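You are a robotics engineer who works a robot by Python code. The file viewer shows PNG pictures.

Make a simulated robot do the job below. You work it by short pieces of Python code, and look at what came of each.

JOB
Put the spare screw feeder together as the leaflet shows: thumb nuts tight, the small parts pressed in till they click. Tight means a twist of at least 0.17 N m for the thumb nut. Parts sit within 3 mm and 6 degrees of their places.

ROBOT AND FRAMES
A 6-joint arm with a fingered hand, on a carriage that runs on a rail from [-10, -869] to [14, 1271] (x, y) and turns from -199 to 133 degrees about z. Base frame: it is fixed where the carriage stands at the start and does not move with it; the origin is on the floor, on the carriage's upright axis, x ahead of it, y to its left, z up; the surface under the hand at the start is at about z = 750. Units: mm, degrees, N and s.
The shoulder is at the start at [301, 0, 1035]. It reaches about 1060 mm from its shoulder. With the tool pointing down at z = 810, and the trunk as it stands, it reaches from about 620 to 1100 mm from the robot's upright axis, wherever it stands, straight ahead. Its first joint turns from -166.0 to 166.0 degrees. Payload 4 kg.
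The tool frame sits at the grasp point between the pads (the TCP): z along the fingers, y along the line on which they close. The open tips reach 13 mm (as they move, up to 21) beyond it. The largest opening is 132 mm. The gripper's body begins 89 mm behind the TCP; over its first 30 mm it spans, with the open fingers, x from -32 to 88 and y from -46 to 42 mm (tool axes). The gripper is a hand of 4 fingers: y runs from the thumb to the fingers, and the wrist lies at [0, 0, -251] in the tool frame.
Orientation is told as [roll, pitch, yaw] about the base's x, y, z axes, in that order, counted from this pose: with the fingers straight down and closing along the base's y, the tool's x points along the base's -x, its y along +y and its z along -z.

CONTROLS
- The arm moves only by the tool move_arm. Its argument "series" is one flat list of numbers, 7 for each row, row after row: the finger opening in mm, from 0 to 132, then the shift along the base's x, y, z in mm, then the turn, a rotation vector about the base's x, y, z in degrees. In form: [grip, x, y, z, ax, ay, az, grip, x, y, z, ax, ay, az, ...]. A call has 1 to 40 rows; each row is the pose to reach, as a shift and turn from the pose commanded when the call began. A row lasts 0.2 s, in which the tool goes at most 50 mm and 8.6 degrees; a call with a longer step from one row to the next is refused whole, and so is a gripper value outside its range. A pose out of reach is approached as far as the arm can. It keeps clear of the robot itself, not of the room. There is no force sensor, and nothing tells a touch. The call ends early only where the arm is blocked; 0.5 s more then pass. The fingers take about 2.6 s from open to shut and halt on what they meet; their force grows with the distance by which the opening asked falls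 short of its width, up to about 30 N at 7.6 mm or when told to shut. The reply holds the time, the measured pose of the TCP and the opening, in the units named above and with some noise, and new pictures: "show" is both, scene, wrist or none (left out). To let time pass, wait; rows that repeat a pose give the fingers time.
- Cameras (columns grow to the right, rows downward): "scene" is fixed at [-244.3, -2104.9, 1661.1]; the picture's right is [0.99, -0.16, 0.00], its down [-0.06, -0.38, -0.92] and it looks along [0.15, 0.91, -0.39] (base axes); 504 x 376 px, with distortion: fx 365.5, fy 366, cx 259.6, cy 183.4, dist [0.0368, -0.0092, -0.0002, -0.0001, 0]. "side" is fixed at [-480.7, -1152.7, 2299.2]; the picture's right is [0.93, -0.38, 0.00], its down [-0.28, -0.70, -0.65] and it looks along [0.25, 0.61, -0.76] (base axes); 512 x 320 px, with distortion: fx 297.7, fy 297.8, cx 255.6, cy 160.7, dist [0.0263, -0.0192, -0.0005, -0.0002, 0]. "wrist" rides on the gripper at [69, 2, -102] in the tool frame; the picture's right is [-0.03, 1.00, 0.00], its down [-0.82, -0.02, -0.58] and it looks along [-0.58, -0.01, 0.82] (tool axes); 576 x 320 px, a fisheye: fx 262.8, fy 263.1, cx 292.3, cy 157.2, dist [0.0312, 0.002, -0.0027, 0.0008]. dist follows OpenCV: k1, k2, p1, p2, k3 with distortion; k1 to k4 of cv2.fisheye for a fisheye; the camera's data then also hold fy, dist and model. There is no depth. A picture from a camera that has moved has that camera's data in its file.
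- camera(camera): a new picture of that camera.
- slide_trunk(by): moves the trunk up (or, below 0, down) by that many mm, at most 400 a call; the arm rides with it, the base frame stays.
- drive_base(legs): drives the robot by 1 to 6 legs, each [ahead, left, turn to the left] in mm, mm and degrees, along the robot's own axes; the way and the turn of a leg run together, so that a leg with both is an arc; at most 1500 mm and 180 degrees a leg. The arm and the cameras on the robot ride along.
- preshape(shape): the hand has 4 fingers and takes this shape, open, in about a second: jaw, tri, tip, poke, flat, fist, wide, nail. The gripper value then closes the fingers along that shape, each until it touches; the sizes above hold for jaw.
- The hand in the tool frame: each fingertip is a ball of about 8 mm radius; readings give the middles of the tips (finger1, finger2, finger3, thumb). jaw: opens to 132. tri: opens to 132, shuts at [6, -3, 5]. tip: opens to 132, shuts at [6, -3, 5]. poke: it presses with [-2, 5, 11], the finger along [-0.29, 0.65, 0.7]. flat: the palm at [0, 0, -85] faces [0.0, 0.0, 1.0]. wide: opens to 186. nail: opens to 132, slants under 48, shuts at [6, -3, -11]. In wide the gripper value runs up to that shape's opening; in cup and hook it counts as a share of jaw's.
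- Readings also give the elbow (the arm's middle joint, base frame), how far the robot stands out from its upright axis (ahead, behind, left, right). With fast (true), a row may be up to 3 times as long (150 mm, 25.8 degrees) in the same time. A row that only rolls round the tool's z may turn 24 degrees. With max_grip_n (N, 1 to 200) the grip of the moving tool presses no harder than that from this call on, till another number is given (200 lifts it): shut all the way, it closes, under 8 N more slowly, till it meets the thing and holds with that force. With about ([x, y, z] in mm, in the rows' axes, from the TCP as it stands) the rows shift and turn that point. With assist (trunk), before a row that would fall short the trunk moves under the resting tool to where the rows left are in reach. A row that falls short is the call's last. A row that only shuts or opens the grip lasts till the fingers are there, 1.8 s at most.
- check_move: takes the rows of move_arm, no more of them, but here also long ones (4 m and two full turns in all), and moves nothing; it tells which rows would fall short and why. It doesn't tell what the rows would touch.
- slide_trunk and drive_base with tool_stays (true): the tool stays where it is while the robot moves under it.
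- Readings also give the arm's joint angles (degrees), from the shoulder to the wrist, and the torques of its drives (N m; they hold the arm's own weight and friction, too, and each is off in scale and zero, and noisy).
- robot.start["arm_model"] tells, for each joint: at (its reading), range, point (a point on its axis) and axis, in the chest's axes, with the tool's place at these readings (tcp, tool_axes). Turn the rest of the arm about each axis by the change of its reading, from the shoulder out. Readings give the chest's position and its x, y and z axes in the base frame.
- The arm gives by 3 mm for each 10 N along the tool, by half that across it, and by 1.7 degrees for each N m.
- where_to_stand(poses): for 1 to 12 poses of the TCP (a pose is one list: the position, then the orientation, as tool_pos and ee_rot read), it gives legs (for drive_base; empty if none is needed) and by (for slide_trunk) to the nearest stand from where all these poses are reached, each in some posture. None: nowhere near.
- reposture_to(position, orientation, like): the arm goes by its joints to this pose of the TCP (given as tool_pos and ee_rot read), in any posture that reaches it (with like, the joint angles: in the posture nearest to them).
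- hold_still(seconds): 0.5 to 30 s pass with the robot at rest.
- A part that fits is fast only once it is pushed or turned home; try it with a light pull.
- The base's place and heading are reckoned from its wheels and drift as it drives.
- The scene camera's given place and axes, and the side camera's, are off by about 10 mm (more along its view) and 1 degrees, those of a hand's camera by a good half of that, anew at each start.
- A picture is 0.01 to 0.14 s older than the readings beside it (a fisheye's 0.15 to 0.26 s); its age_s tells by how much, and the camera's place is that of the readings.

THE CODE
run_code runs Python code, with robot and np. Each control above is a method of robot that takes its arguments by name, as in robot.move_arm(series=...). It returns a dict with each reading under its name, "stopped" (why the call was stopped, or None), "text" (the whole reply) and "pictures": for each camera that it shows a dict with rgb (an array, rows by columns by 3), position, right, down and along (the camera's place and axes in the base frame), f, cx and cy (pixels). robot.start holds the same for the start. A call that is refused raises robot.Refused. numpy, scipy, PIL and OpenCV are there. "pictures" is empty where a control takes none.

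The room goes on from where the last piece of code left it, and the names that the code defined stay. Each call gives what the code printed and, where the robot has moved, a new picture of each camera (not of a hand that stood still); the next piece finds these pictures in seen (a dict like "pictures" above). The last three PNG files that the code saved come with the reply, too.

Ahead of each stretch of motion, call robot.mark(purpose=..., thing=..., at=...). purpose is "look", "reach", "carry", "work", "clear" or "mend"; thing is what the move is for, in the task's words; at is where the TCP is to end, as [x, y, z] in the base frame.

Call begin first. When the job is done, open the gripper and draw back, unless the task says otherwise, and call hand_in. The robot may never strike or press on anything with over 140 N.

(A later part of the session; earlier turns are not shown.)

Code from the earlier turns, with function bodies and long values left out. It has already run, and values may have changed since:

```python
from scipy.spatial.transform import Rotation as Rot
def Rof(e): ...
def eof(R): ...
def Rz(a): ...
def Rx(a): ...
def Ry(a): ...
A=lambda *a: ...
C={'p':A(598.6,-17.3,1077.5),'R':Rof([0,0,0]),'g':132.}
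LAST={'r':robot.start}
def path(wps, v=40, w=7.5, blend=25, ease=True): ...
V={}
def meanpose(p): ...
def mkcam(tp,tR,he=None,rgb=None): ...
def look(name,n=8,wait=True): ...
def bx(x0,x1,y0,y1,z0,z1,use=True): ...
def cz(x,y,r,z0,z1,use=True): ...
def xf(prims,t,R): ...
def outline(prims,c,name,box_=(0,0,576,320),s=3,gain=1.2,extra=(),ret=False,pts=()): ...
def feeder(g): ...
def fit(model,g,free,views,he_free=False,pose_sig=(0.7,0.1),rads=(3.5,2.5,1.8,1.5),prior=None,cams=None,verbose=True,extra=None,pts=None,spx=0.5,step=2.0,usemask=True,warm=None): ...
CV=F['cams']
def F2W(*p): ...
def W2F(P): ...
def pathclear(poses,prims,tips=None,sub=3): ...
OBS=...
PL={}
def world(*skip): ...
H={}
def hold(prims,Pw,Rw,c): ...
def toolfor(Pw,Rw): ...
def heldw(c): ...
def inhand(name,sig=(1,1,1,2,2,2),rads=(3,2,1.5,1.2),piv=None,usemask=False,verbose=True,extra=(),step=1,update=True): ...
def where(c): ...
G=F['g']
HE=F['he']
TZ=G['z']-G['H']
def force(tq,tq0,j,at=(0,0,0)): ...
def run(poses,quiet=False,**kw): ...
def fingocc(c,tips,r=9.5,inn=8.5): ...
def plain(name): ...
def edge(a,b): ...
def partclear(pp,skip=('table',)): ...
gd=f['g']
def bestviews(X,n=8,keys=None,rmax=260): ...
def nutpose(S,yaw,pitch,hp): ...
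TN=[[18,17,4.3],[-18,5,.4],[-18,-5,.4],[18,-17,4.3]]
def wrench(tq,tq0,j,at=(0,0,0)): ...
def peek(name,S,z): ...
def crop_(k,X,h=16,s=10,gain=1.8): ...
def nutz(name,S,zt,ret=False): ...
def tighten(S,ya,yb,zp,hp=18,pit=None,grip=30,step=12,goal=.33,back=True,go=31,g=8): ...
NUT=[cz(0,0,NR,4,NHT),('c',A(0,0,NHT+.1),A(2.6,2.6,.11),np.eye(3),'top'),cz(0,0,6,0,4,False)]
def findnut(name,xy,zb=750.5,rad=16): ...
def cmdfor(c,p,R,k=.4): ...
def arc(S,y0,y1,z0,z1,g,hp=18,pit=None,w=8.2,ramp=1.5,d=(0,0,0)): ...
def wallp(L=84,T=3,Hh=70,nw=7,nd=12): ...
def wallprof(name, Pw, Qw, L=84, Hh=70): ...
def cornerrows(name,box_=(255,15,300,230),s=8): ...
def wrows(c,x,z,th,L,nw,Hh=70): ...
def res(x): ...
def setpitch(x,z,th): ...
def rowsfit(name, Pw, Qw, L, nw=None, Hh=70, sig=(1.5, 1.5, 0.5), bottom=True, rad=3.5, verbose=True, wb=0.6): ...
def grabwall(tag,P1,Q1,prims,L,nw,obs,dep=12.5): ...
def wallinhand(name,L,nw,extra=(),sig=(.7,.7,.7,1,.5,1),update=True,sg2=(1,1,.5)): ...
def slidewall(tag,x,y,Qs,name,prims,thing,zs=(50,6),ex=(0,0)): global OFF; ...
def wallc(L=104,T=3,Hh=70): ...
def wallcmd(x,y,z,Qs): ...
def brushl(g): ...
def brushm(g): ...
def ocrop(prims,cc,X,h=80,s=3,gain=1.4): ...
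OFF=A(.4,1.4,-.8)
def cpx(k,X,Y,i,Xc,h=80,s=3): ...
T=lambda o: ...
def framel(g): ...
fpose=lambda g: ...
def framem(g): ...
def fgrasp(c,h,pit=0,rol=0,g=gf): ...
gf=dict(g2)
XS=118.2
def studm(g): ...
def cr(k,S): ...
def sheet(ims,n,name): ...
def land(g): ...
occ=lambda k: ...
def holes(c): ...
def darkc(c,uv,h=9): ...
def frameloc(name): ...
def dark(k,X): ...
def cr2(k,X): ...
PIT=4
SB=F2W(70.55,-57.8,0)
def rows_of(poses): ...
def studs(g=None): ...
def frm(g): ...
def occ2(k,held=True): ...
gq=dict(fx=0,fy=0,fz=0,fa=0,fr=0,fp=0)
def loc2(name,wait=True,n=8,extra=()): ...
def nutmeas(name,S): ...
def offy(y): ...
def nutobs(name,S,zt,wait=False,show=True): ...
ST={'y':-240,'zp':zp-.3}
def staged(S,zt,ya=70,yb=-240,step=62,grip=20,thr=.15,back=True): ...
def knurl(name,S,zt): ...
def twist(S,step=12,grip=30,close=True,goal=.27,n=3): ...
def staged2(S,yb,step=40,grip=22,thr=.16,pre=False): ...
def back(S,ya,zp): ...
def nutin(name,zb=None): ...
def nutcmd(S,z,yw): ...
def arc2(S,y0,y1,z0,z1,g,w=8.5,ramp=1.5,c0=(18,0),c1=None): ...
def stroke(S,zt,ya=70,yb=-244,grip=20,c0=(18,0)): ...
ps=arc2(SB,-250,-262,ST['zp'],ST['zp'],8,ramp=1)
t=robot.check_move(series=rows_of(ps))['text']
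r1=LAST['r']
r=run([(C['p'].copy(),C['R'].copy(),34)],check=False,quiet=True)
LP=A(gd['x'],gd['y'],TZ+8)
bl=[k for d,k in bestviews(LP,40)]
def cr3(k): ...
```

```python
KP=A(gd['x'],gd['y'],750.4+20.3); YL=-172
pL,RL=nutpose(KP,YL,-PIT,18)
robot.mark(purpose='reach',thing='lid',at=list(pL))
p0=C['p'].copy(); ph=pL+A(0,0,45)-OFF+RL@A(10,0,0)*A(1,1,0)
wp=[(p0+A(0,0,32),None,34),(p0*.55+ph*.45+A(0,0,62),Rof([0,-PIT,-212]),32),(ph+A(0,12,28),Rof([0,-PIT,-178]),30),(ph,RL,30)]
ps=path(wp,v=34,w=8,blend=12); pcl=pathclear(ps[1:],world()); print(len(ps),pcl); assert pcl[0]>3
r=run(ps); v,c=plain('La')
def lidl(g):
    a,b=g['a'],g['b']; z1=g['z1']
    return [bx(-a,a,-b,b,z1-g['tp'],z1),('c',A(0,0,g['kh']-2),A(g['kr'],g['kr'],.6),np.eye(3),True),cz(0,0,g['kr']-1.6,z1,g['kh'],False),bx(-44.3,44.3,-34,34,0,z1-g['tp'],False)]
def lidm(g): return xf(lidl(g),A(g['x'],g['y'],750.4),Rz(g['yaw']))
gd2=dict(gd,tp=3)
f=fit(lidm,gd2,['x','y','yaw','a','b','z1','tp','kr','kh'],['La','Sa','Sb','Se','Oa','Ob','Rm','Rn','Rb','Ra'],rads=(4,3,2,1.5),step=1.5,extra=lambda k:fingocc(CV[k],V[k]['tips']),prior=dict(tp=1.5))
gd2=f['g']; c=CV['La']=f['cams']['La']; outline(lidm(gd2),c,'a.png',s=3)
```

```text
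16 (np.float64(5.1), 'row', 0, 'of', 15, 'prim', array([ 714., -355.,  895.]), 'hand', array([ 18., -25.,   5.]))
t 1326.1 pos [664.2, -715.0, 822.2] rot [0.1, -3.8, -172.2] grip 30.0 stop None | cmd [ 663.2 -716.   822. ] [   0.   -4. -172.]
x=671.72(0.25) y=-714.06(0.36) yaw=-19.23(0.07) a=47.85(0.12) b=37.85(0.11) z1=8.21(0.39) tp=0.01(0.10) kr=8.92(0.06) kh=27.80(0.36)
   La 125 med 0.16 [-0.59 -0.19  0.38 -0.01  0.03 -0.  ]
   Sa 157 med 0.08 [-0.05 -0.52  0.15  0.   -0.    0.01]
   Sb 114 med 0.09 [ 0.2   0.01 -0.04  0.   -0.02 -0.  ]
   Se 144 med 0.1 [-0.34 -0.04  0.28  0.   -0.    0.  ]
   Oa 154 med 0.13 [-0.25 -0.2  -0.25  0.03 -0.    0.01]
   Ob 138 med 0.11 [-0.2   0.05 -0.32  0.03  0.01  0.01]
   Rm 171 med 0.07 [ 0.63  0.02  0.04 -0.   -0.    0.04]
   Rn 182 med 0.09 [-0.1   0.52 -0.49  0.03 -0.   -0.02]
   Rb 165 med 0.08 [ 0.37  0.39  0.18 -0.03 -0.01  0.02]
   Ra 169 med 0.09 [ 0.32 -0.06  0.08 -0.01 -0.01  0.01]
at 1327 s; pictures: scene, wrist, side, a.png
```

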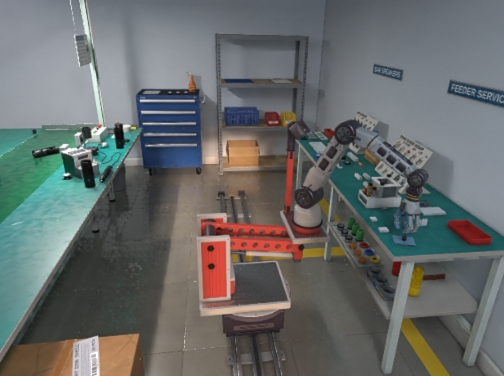

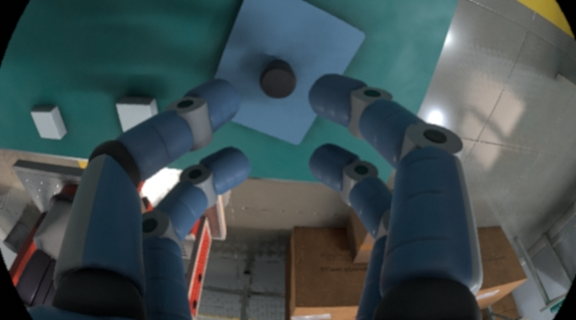

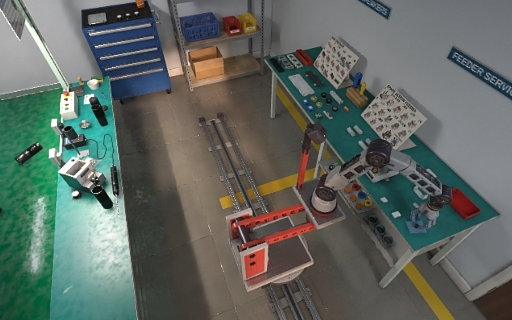

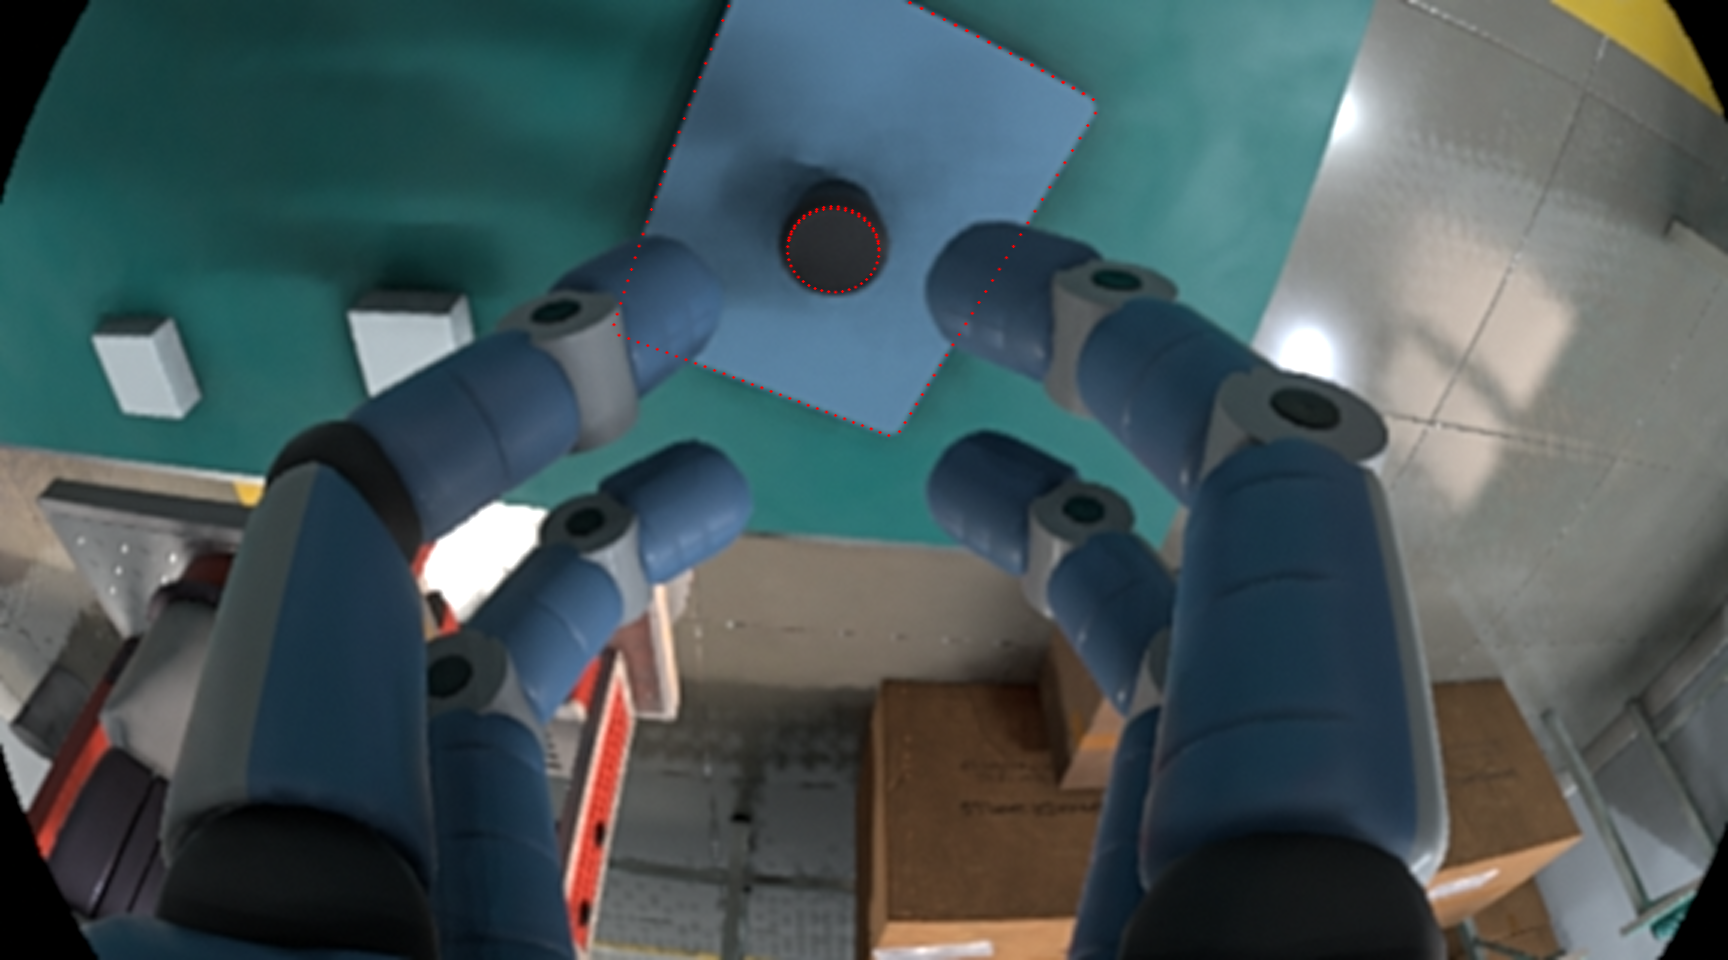

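```python
def lidl(g):
    a,b=g['a'],g['b']; z1=g['z1']; cs=[(a,b),(-a,b),(-a,-b),(a,-b)]
    P=[bx(-a+.05,a-.05,-b+.05,b-.05,z1-3,z1-.05,False),bx(-44.3,44.3,-34,34,0,z1-3,False),cz(0,0,8,z1,27.8,False),cz(0,0,10,22,25.5,False)]
    for i in range(4):
        p,q=A(cs[i]),A(cs[(i+1)%4]); u=(q-p)/np.linalg.norm(q-p); P.append(edge((*(p+2*u),z1),(*(q-2*u),z1)))
    return P
LP=A(gd2['x'],gd2['y'],750.4); LQ=Rz(gd2['yaw']); OBS['lid']=[p for p in xf(lidl(gd2),LP,LQ) if p[0]!='e']
pL,RL=nutpose(LP+A(0,0,20.2),YL,-PIT,18); pc,Rc=cmdfor(CV['La'],pL,RL,.5)
ps=path([(pc+A(0,0,20),Rc,30),(pc,Rc,30)],v=14,blend=5); print(pathclear([(p+OFF,R,g) for p,R,g in ps],world()))
r=run(ps); v,c=plain('Lb')
f=fit(lambda g:xf(lidl(gd2),LP,LQ),gd2,[],['Lb'],rads=(4,3,2,1.5),step=1.2,pose_sig=(1.2,.1),extra=lambda k:fingocc(CV[k],V[k]['tips'])); c=CV['Lb']=f['cams']['Lb']
print('knob in tool',(LP+A(0,0,20)-c['tp'])@c['tR'],v['tips'])
outline(xf(lidl(gd2)+[cz(0,0,10,22,25.5)],LP,LQ),c,'a.png',s=3)
```

```text
(np.float64(2.9), 'row', 5, 'of', 6, 'prim', array([ 672., -714.,  757.]), 'hand', array([18., 23.,  5.]))
t 1328.3 pos [654.8, -715.9, 776.7] rot [-0.1, -4.3, -171.8] grip 30.0 stop None | cmd [ 654.  -717.6  776.6] [  -0.1   -4.2 -171.7]

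   Lb 46 med 0.09 [-0.26  0.51 -0.25  0.   -0.    0.01]
knob in tool [18.15  0.32  3.83] [[18.4, 23.4, 5.3], [-17.4, 23.0, 5.3], [-17.9, -21.2, 5.3], [18.1, -23.0, 4.8]]
at 1329 s; pictures: scene, wrist, side, a.png
```

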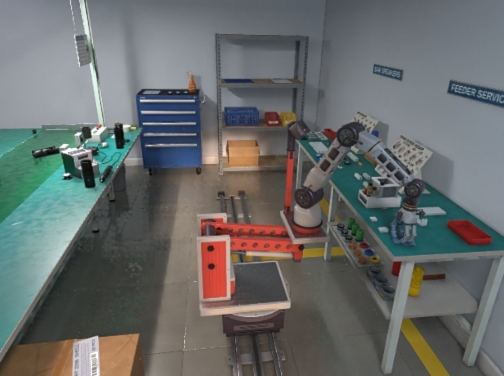

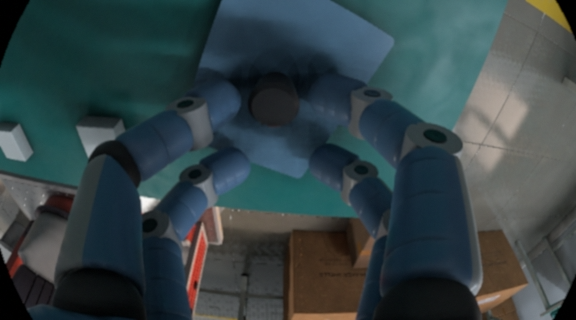

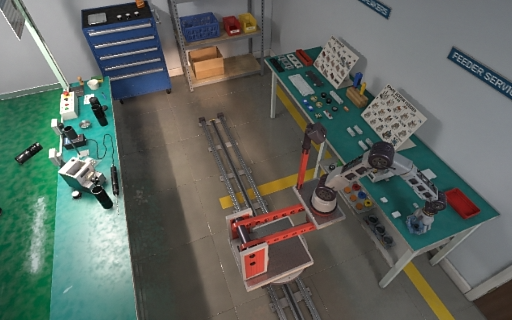

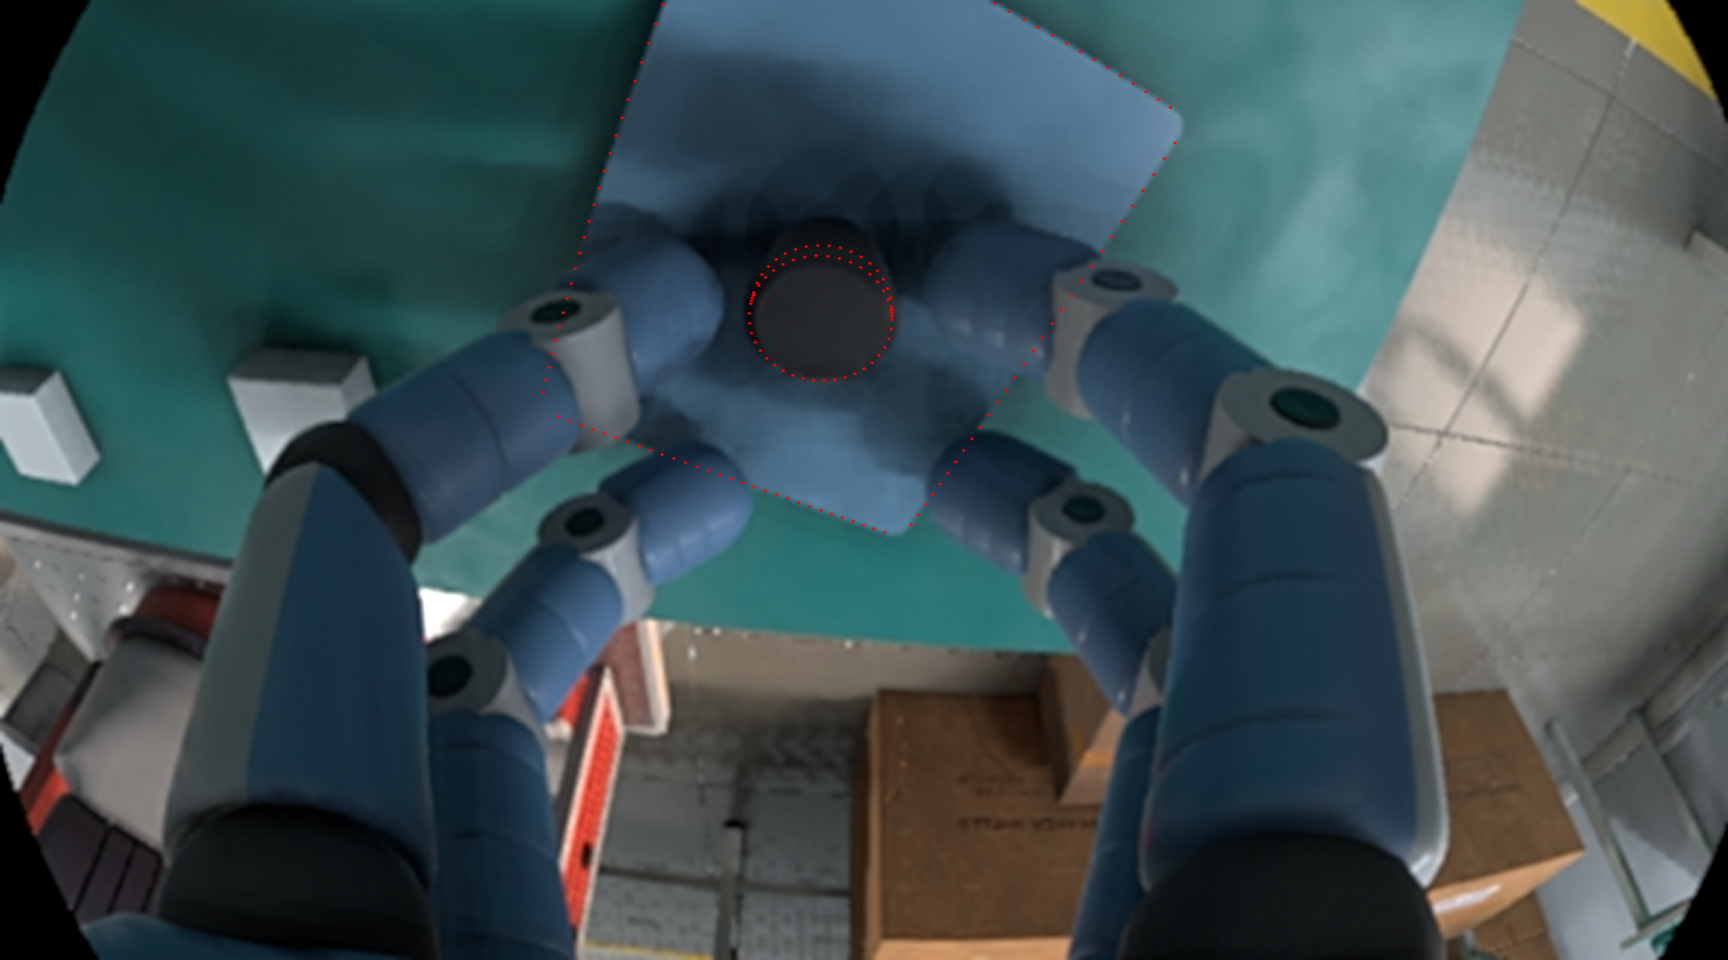

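```python
r=run([(C['p'].copy(),C['R'].copy(),4)],max_grip_n=20)
v,c=plain('Lc'); print(v['tips'])
hold(lidl(gd2),LP,LQ,CV['Lb']); t0=H['t'].copy(); CV['Lc']=c=mkcam(CV['Lb']['tp'],CV['Lb']['tR'],HE,v['rgb'])
P1,Q1=inhand('Lc',sig=(1.5,1.5,.7,1.5,1.5,3),piv=(18,0,4.5),extra=fingocc(c,v['tips']),rads=(4,3,2,1.5)); print(H['t'],t0,Rot.from_matrix(Q1).as_euler('xyz',degrees=True))
outline(heldw(c)+xf([cz(0,0,10,22,25.5)],P1,Q1),c,'a.png',s=3)
```

```text
t 1330.0 pos [654.9, -716.0, 776.9] rot [-0.1, -4.3, -171.8] grip 15.6 stop None | cmd [ 654.  -717.6  776.6] [  -0.1   -4.2 -171.7]
[[18.2, 14.6, 4.8], [-17.8, 3.4, 1.8], [-17.9, -6.3, 2.1], [18.0, -15.3, 3.8]]
tx=0.19(0.35) ty=0.18(0.37) tz=-0.84(0.36) ax=-0.61(0.97) ay=0.01(1.01) az=2.17(0.35)
   Lc 53 med 0.13 
[19.81  0.81 22.93] [19.64  0.36 23.77] [ -0.67  -0.38 -21.35]
at 1330 s; pictures: scene, wrist, side, a.png
```

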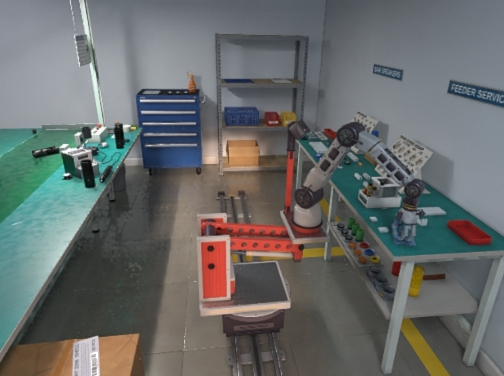

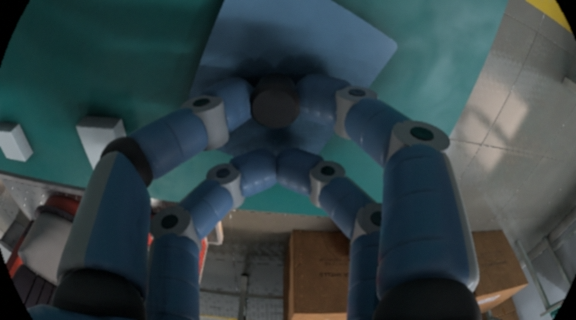

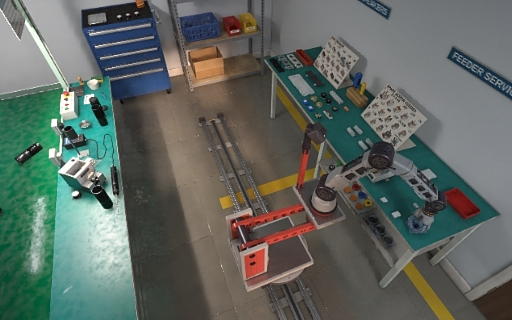

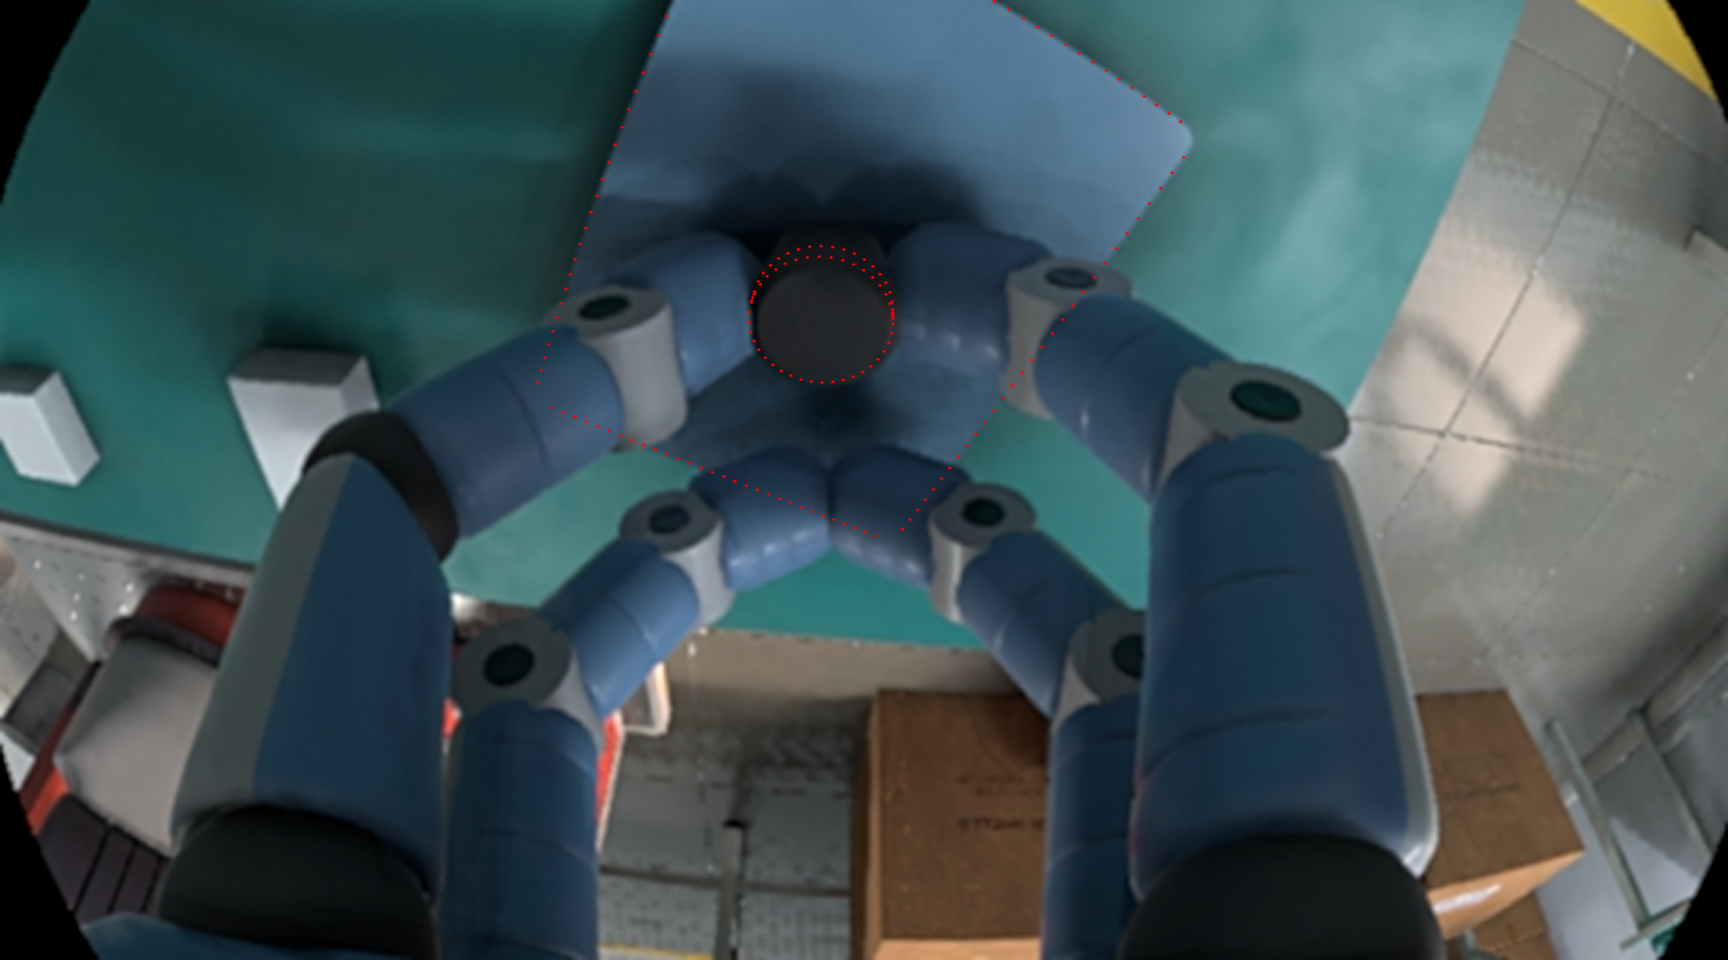

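```python
OBS.pop('lid'); QL=Rz(G['yaw']-90)
def lidcmd(x,y,z):
    p,R=toolfor(F2W(x,y,z),QL); return p-A(.3,1.9,-.6),Rz(.1)@R
ph,Rh=lidcmd(XS,0,93); print(eof(Rh))
robot.mark(purpose='carry',thing='lid',at=list(lidcmd(XS,0,71)[0]))
wp=[(C['p']+A(0,0,35),None,4),(A(700,-540,925),Rof([0,-PIT,-205]),4),(ph+A(-18,-70,18),Rh,4),(ph+A(-2,-8,10),Rh,4),(ph,Rh,4)]
ps=path(wp,v=26,w=7,blend=12); print(partclear(ps),pathclear(ps,world(),TN))
r=run(ps,max_grip_n=20); TQ=r['joint torques']
def lidmeas(name,sig=(1,1,.5,1.5,1.5,2),rads=(4,3,2,1.5)):
    v=look(name); c=CV[name]=mkcam(*meanpose(v),HE,v['rgb'])
    inhand(name,sig=sig,piv=(18,0,4.5),extra=fingocc(c,v['tips']),rads=rads)
    f=fit(frm,gq,[],[name],rads=(3.5,2.5,1.8,1.3),step=1.3,extra=lambda k:occ2(k),pose_sig=(.9,.12),verbose=False); c=CV[name]=f['cams'][name]; P,Q=where(c)
    print(name,'tool-cmd',c['tp']-v['cp'],'in hand',H['t'],'\n lid',W2F(P).round(2),Rot.from_matrix(Q@QL.T).as_rotvec(degrees=True).round(2),'force',force(v['tq'],TQ,v['j'],(18,0,20)))
    outline(frm(gq)+heldw(c)+xf([cz(0,0,10,22,25.5)],P,Q)+PL['nutC']+PL['nutD'],c,'a.png',s=3,extra=[p for n in PL if n not in('frame','nutC','nutD') for p in PL[n]]); return v,c
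v,c=lidmeas('Ld'); TQ=v['tq']
```

```text
[ -0.9   -4.26 118.88]
[41, 45, 45, 48, 60, 73, 86, 98, 112, 122, 112, 91, 71, 54, 35, 19, 18, 21, 18, 15, 9, 6] (np.float64(15.2), 'row', 0, 'of', 22, 'prim', array([930.,   0., 725.]), 'hand', array([18., 17.,  4.]))
t 1335.4 pos [755.3, -281.7, 926.3] rot [-0.6, -4.5, 118.8] grip 14.4 stop None | cmd [ 753.9 -283.7  928. ] [ -0.9  -4.3 118.9]
tx=-0.06(0.29) ty=0.01(0.33) tz=-0.23(0.31) ax=0.56(0.81) ay=0.09(0.87) az=0.59(0.33)
   Ld 50 med 0.17 
Ld tool-cmd [ 0.76  1.96 -1.59] in hand [19.77  0.67 22.7 ] 
 lid [118.66   0.2   92.17] [ 0.31 -0.23 -0.67] force [ 0.31  0.56 -0.4 ]
at 1336 s; pictures: scene, wrist, side, a.png
```

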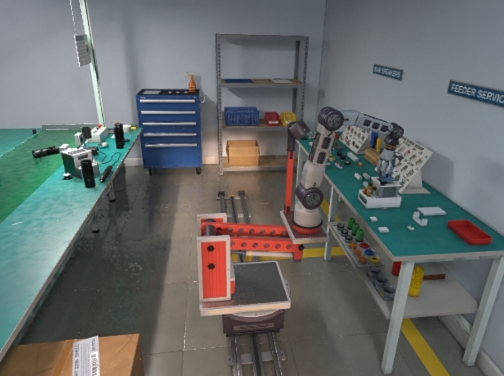

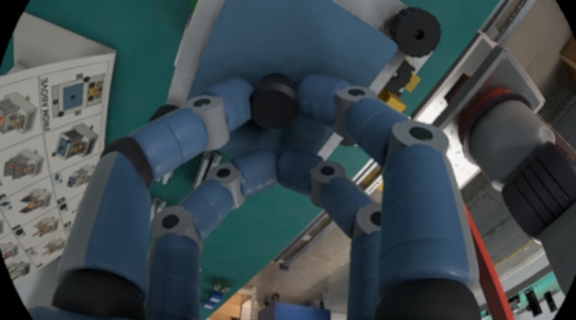

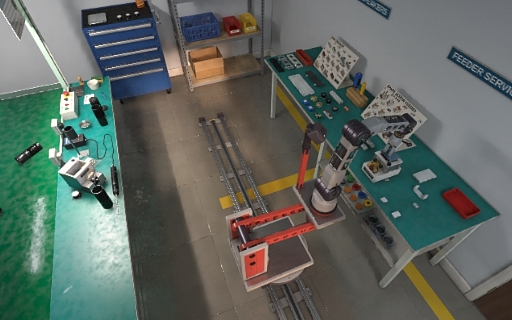

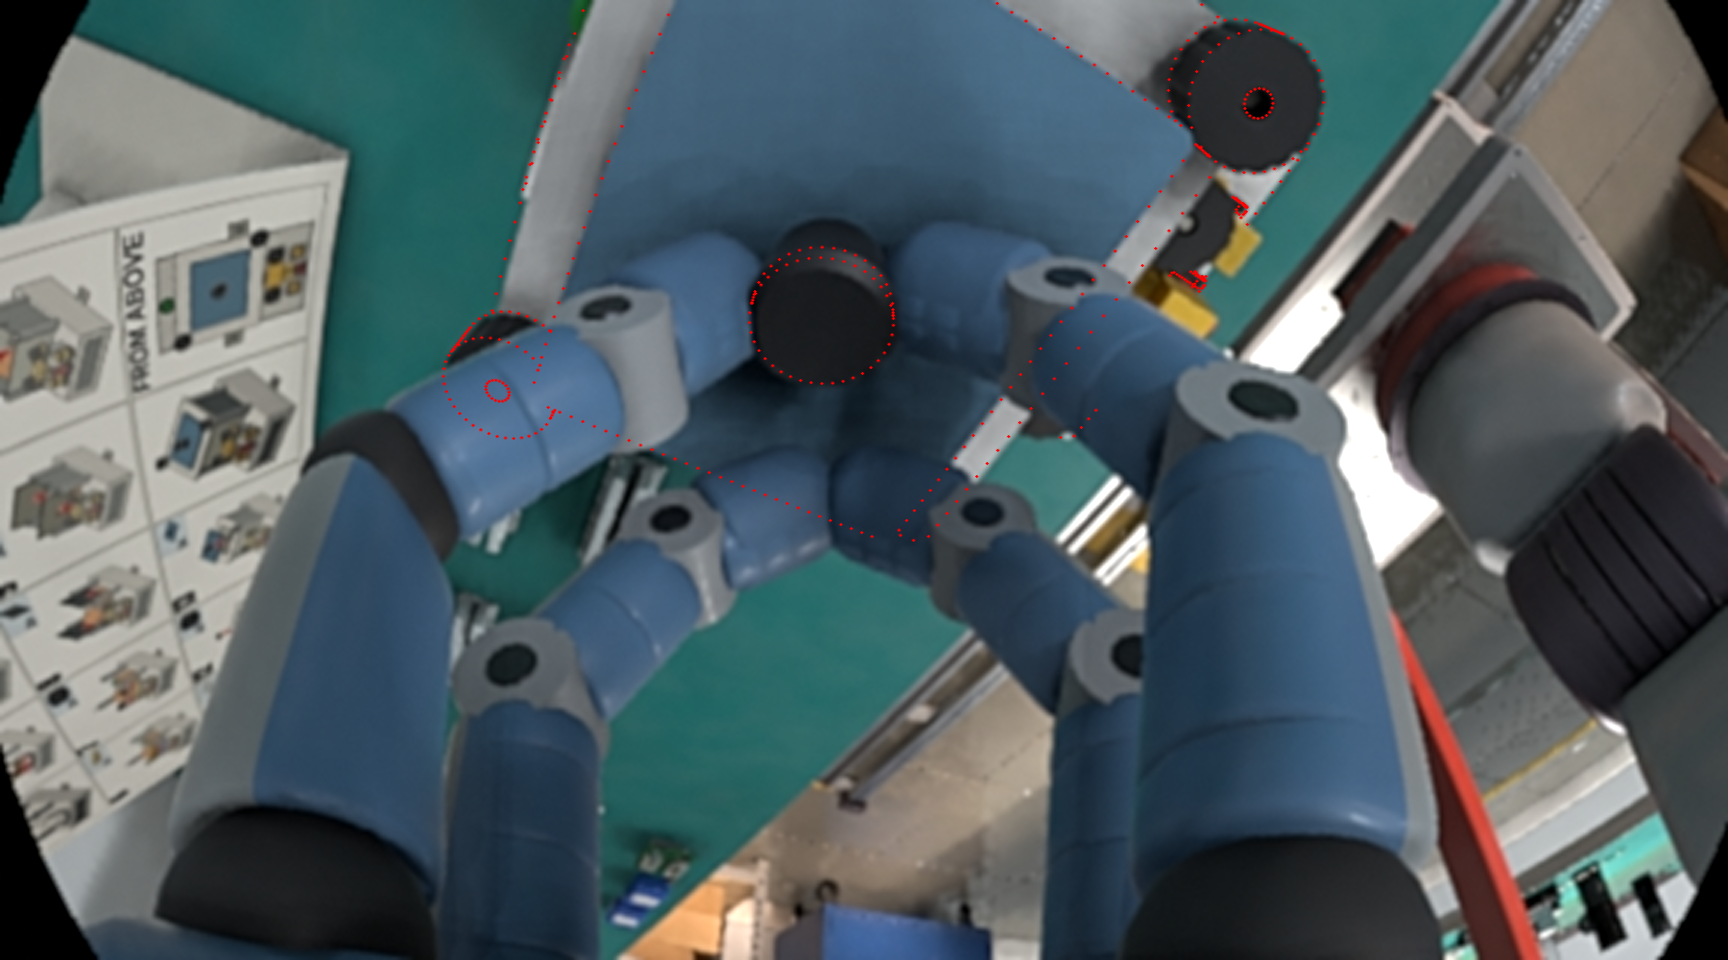

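```python
def frm(g): return feeder(G)+xf(framel(gf),F2W(XS+g['fx'],g['fy'],70.1+g['fz']),Rz(G['yaw']+g['fa'])@Rx(g['fr'])@Ry(g['fp']))+PL['nutC']+PL['nutD']
def occ2(k,held=True):
    c=CV[k]; return [(kk,c_,h+1.0,Q,False) for kk,c_,h,Q,u in (heldw(c) if H and held else [])+[p for n in PL if n not in('frame','nutC','nutD') for p in PL[n]]]+fingocc(c,V[k]['tips'])
f=fit(frm,gq,[],['Ld'],rads=(3.5,2.5,1.8,1.3),step=1.3,extra=occ2,pose_sig=(.9,.12)); c=CV['Ld']=f['cams']['Ld']; print(W2F(where(c)[0]))
p_,R_=toolfor(F2W(XS,0,78),QL); e=c['tp']-V['Ld']['cp']; pc=p_-(.7*e+.3*A(.3,1.9,-.8)); Rc=R_@c['tR'].T@V['Ld']['cR']; print(pc-C['p'])
r=run(path([(A(pc[0],pc[1],C['p'][2]-2.5),Rc,4),(pc,Rc,4)],v=5,blend=1)); v,c=lidmeas('Le',rads=(3,2,1.5))
```

```text
Ld 119 med 0.21 [-0.06  0.52  0.09  0.04  0.05 -0.01]
[118.69   0.05  92.38]
[ -0.43  -0.03 -14.61]
t 1337.3 pos [753.9, -281.8, 913.1] rot [-0.4, -4.2, 119.1] grip 14.4 stop None | cmd [ 753.5 -283.8  913.4] [ -0.6  -4.1 119.5]
tx=-0.07(0.33) ty=0.06(0.33) tz=-0.13(0.31) ax=0.15(0.78) ay=0.24(0.89) az=0.03(0.36)
   Le 51 med 0.15 
Le tool-cmd [1.27 1.86 0.11] in hand [19.77  0.68 22.57] 
 lid [118.8   -0.08  79.51] [-0.32 -0.36 -0.23] force [-0.01 -0.05  0.23]
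at 1338 s; pictures: scene, wrist, side, a.png
```

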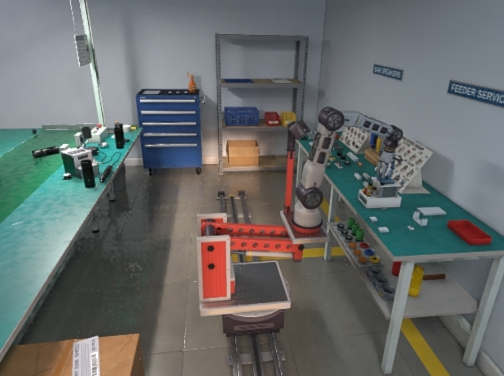

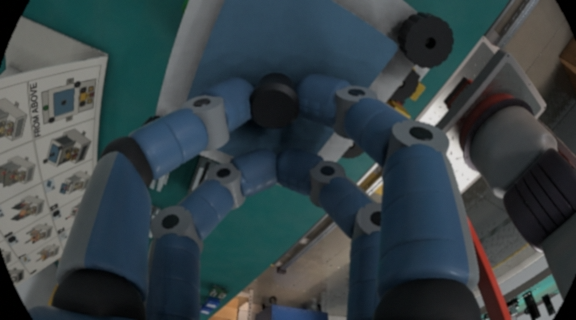

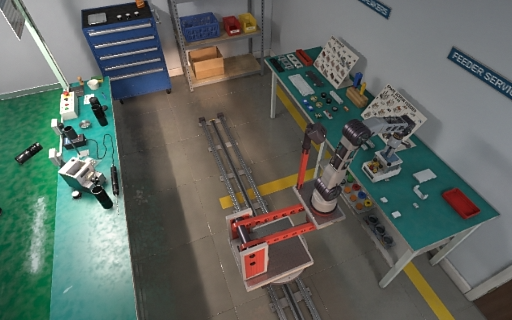

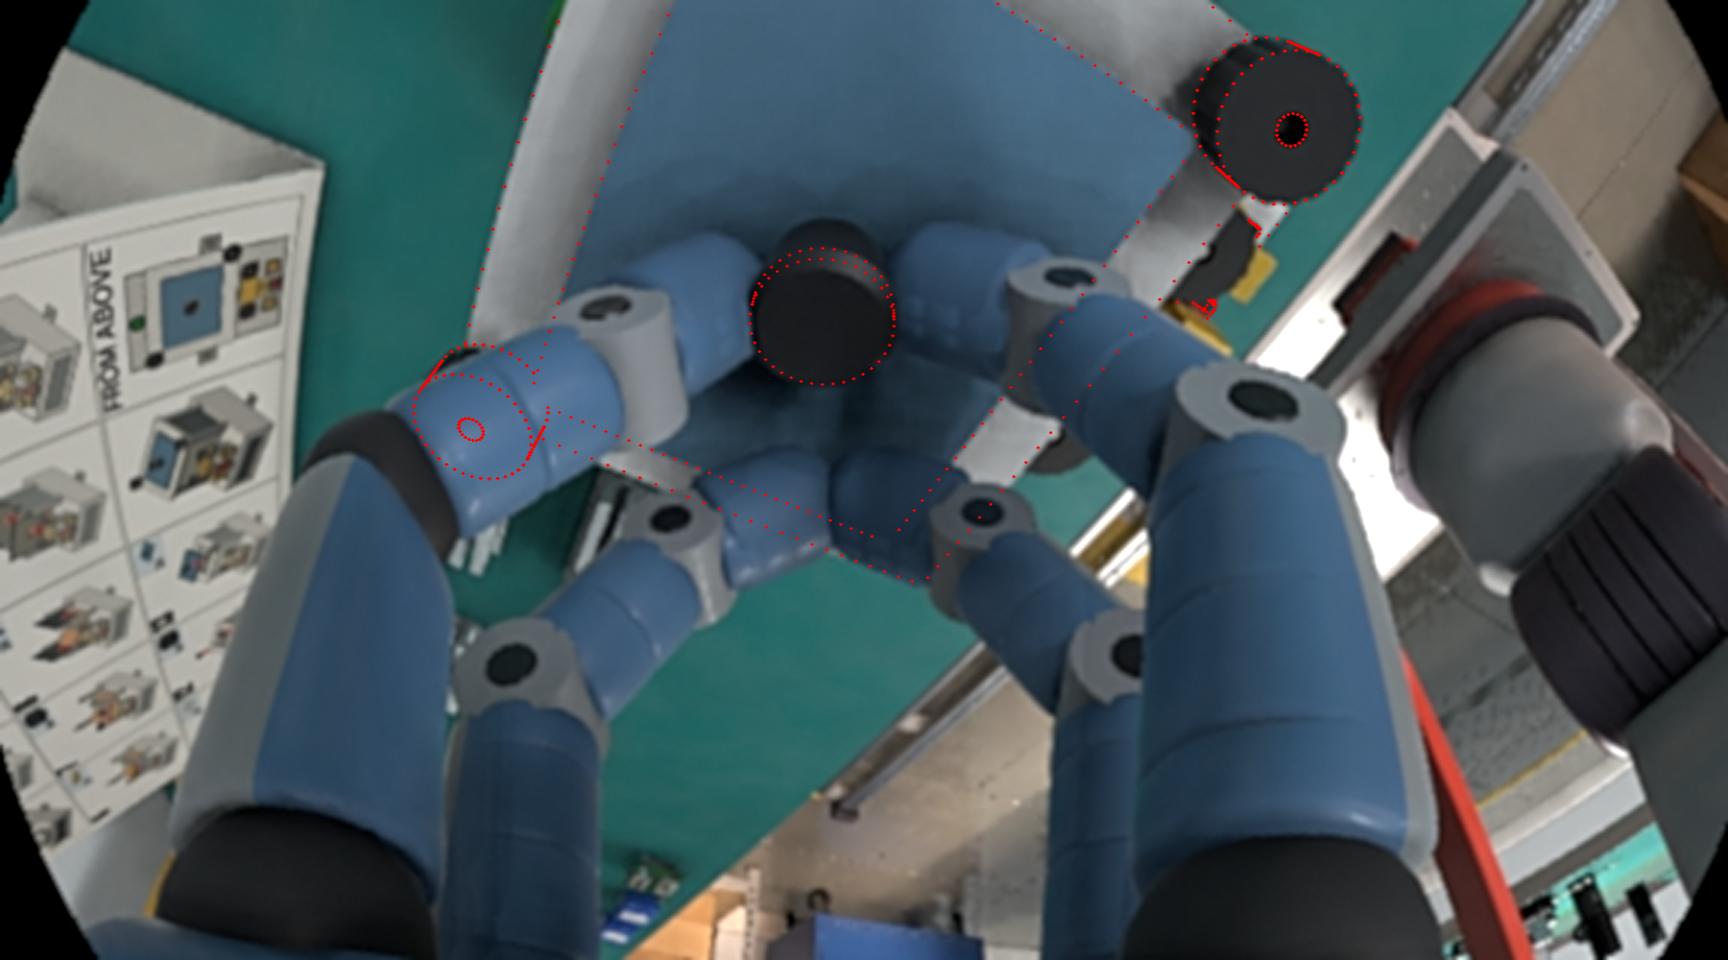

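```python
p1=C['p']+A(-.6,.05,-2)
r=run(path([(p1,Rz(.15)@C['R'],4),(p1+A(0,0,-4.5),None,4)],v=2.5,blend=.5)); v,c=lidmeas('Lf',rads=(3,2,1.5))
```

```text
t 1339.0 pos [753.7, -282.3, 907.0] rot [-0.3, -4.1, 119.3] grip 14.4 stop None | cmd [ 752.9 -283.7  906.9] [ -0.6  -4.1 119.7]
tx=-0.05(0.31) ty=0.07(0.30) tz=-0.07(0.30) ax=0.27(0.73) ay=0.15(0.86) az=-0.03(0.34)
   Lf 51 med 0.12 
Lf tool-cmd [1.16 2.04 0.49] in hand [19.77  0.66 22.5 ] 
 lid [118.11   0.15  73.45] [-0.32 -0.61 -0.15] force [-0.03  0.05  0.09]
at 1339 s; pictures: scene, wrist, side, a.png
```

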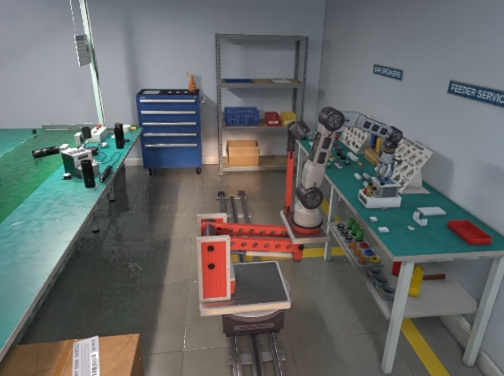

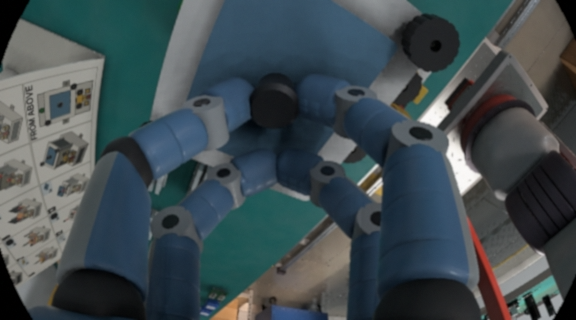

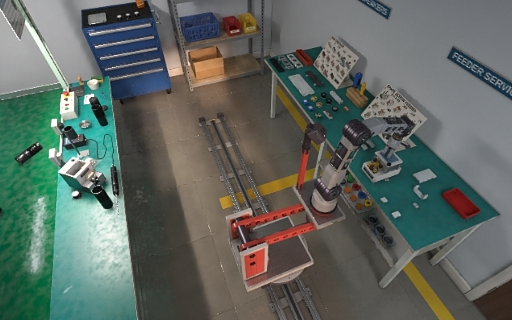

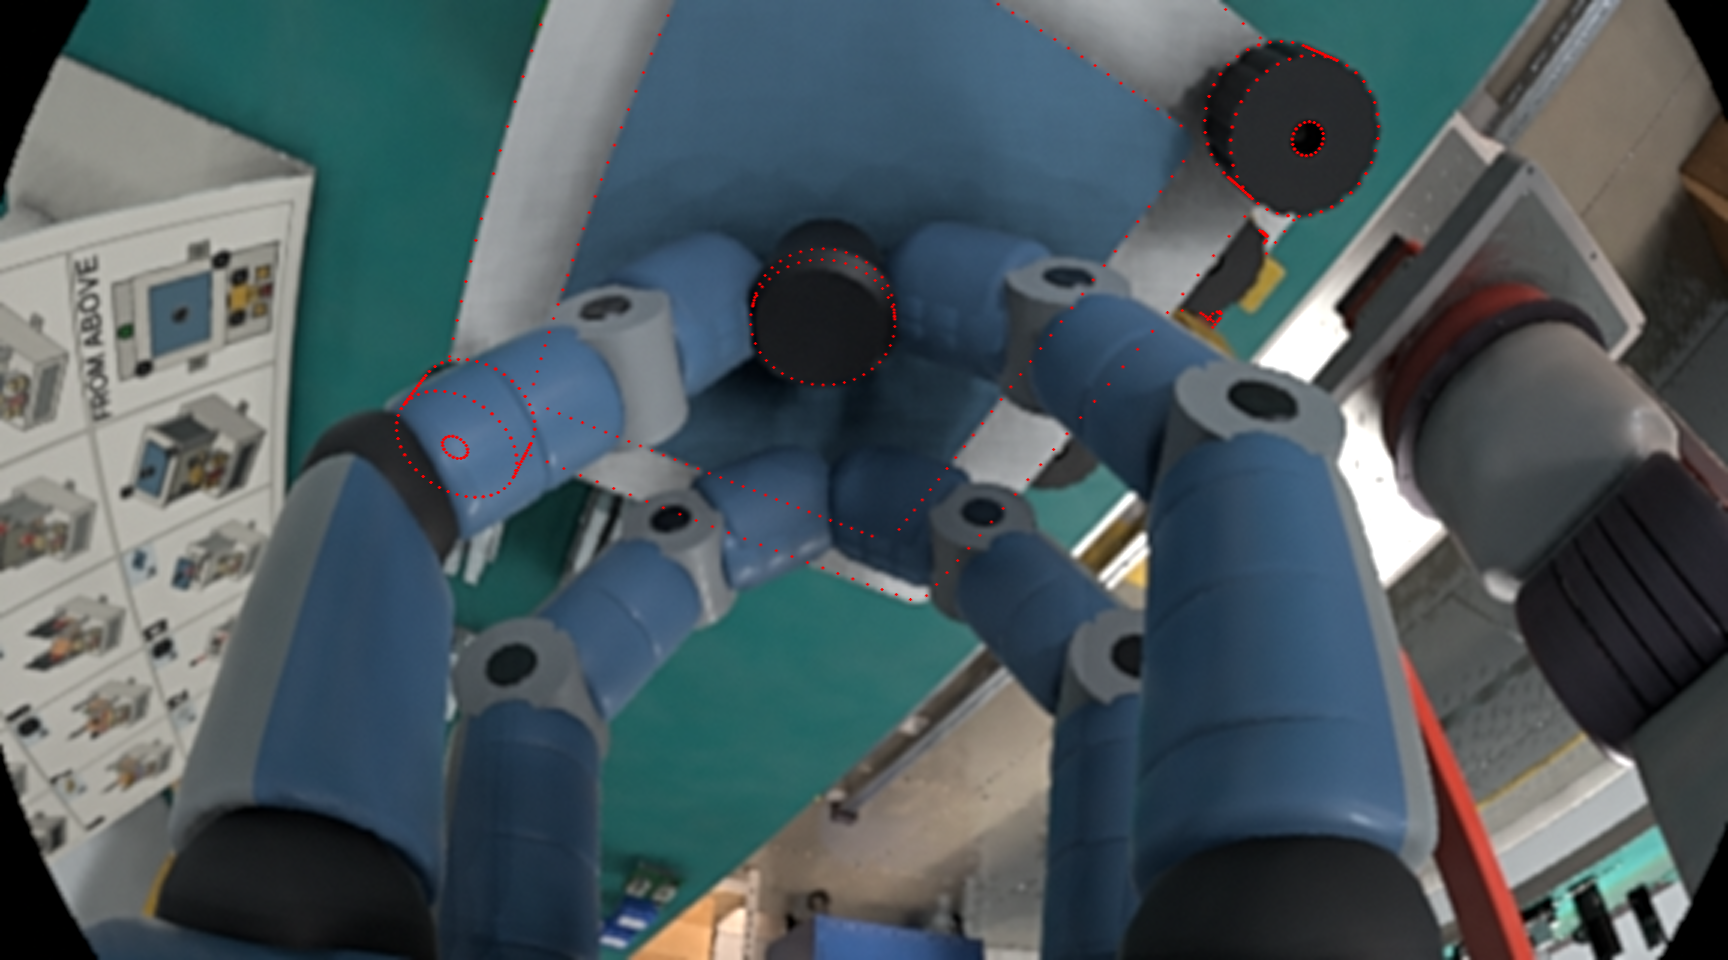

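```python
robot.mark(purpose='work',thing='lid',at=list(C['p']+A(0,0,-4)))
r=run(path([(C['p']+A(0,0,-4.6),None,4)],v=2)); v,c=lidmeas('Lg',rads=(3,2,1.5))
```

```text
t 1340.7 pos [753.5, -282.8, 904.4] rot [-0.5, -4.2, 119.2] grip 14.5 stop None | cmd [ 752.9 -283.7  902.3] [ -0.6  -4.1 119.7]
tx=-0.14(0.27) ty=0.10(0.28) tz=-0.28(0.29) ax=-0.06(0.71) ay=-0.48(0.83) az=-0.20(0.29)
   Lg 52 med 0.08 
Lg tool-cmd [1.74 1.83 2.14] in hand [19.48  0.77 22.23] 
 lid [118.51   0.07  70.85] [-0.03 -0.52 -0.03] force [-1.71  0.49  4.47]
at 1341 s; pictures: scene, wrist, side, a.png
```

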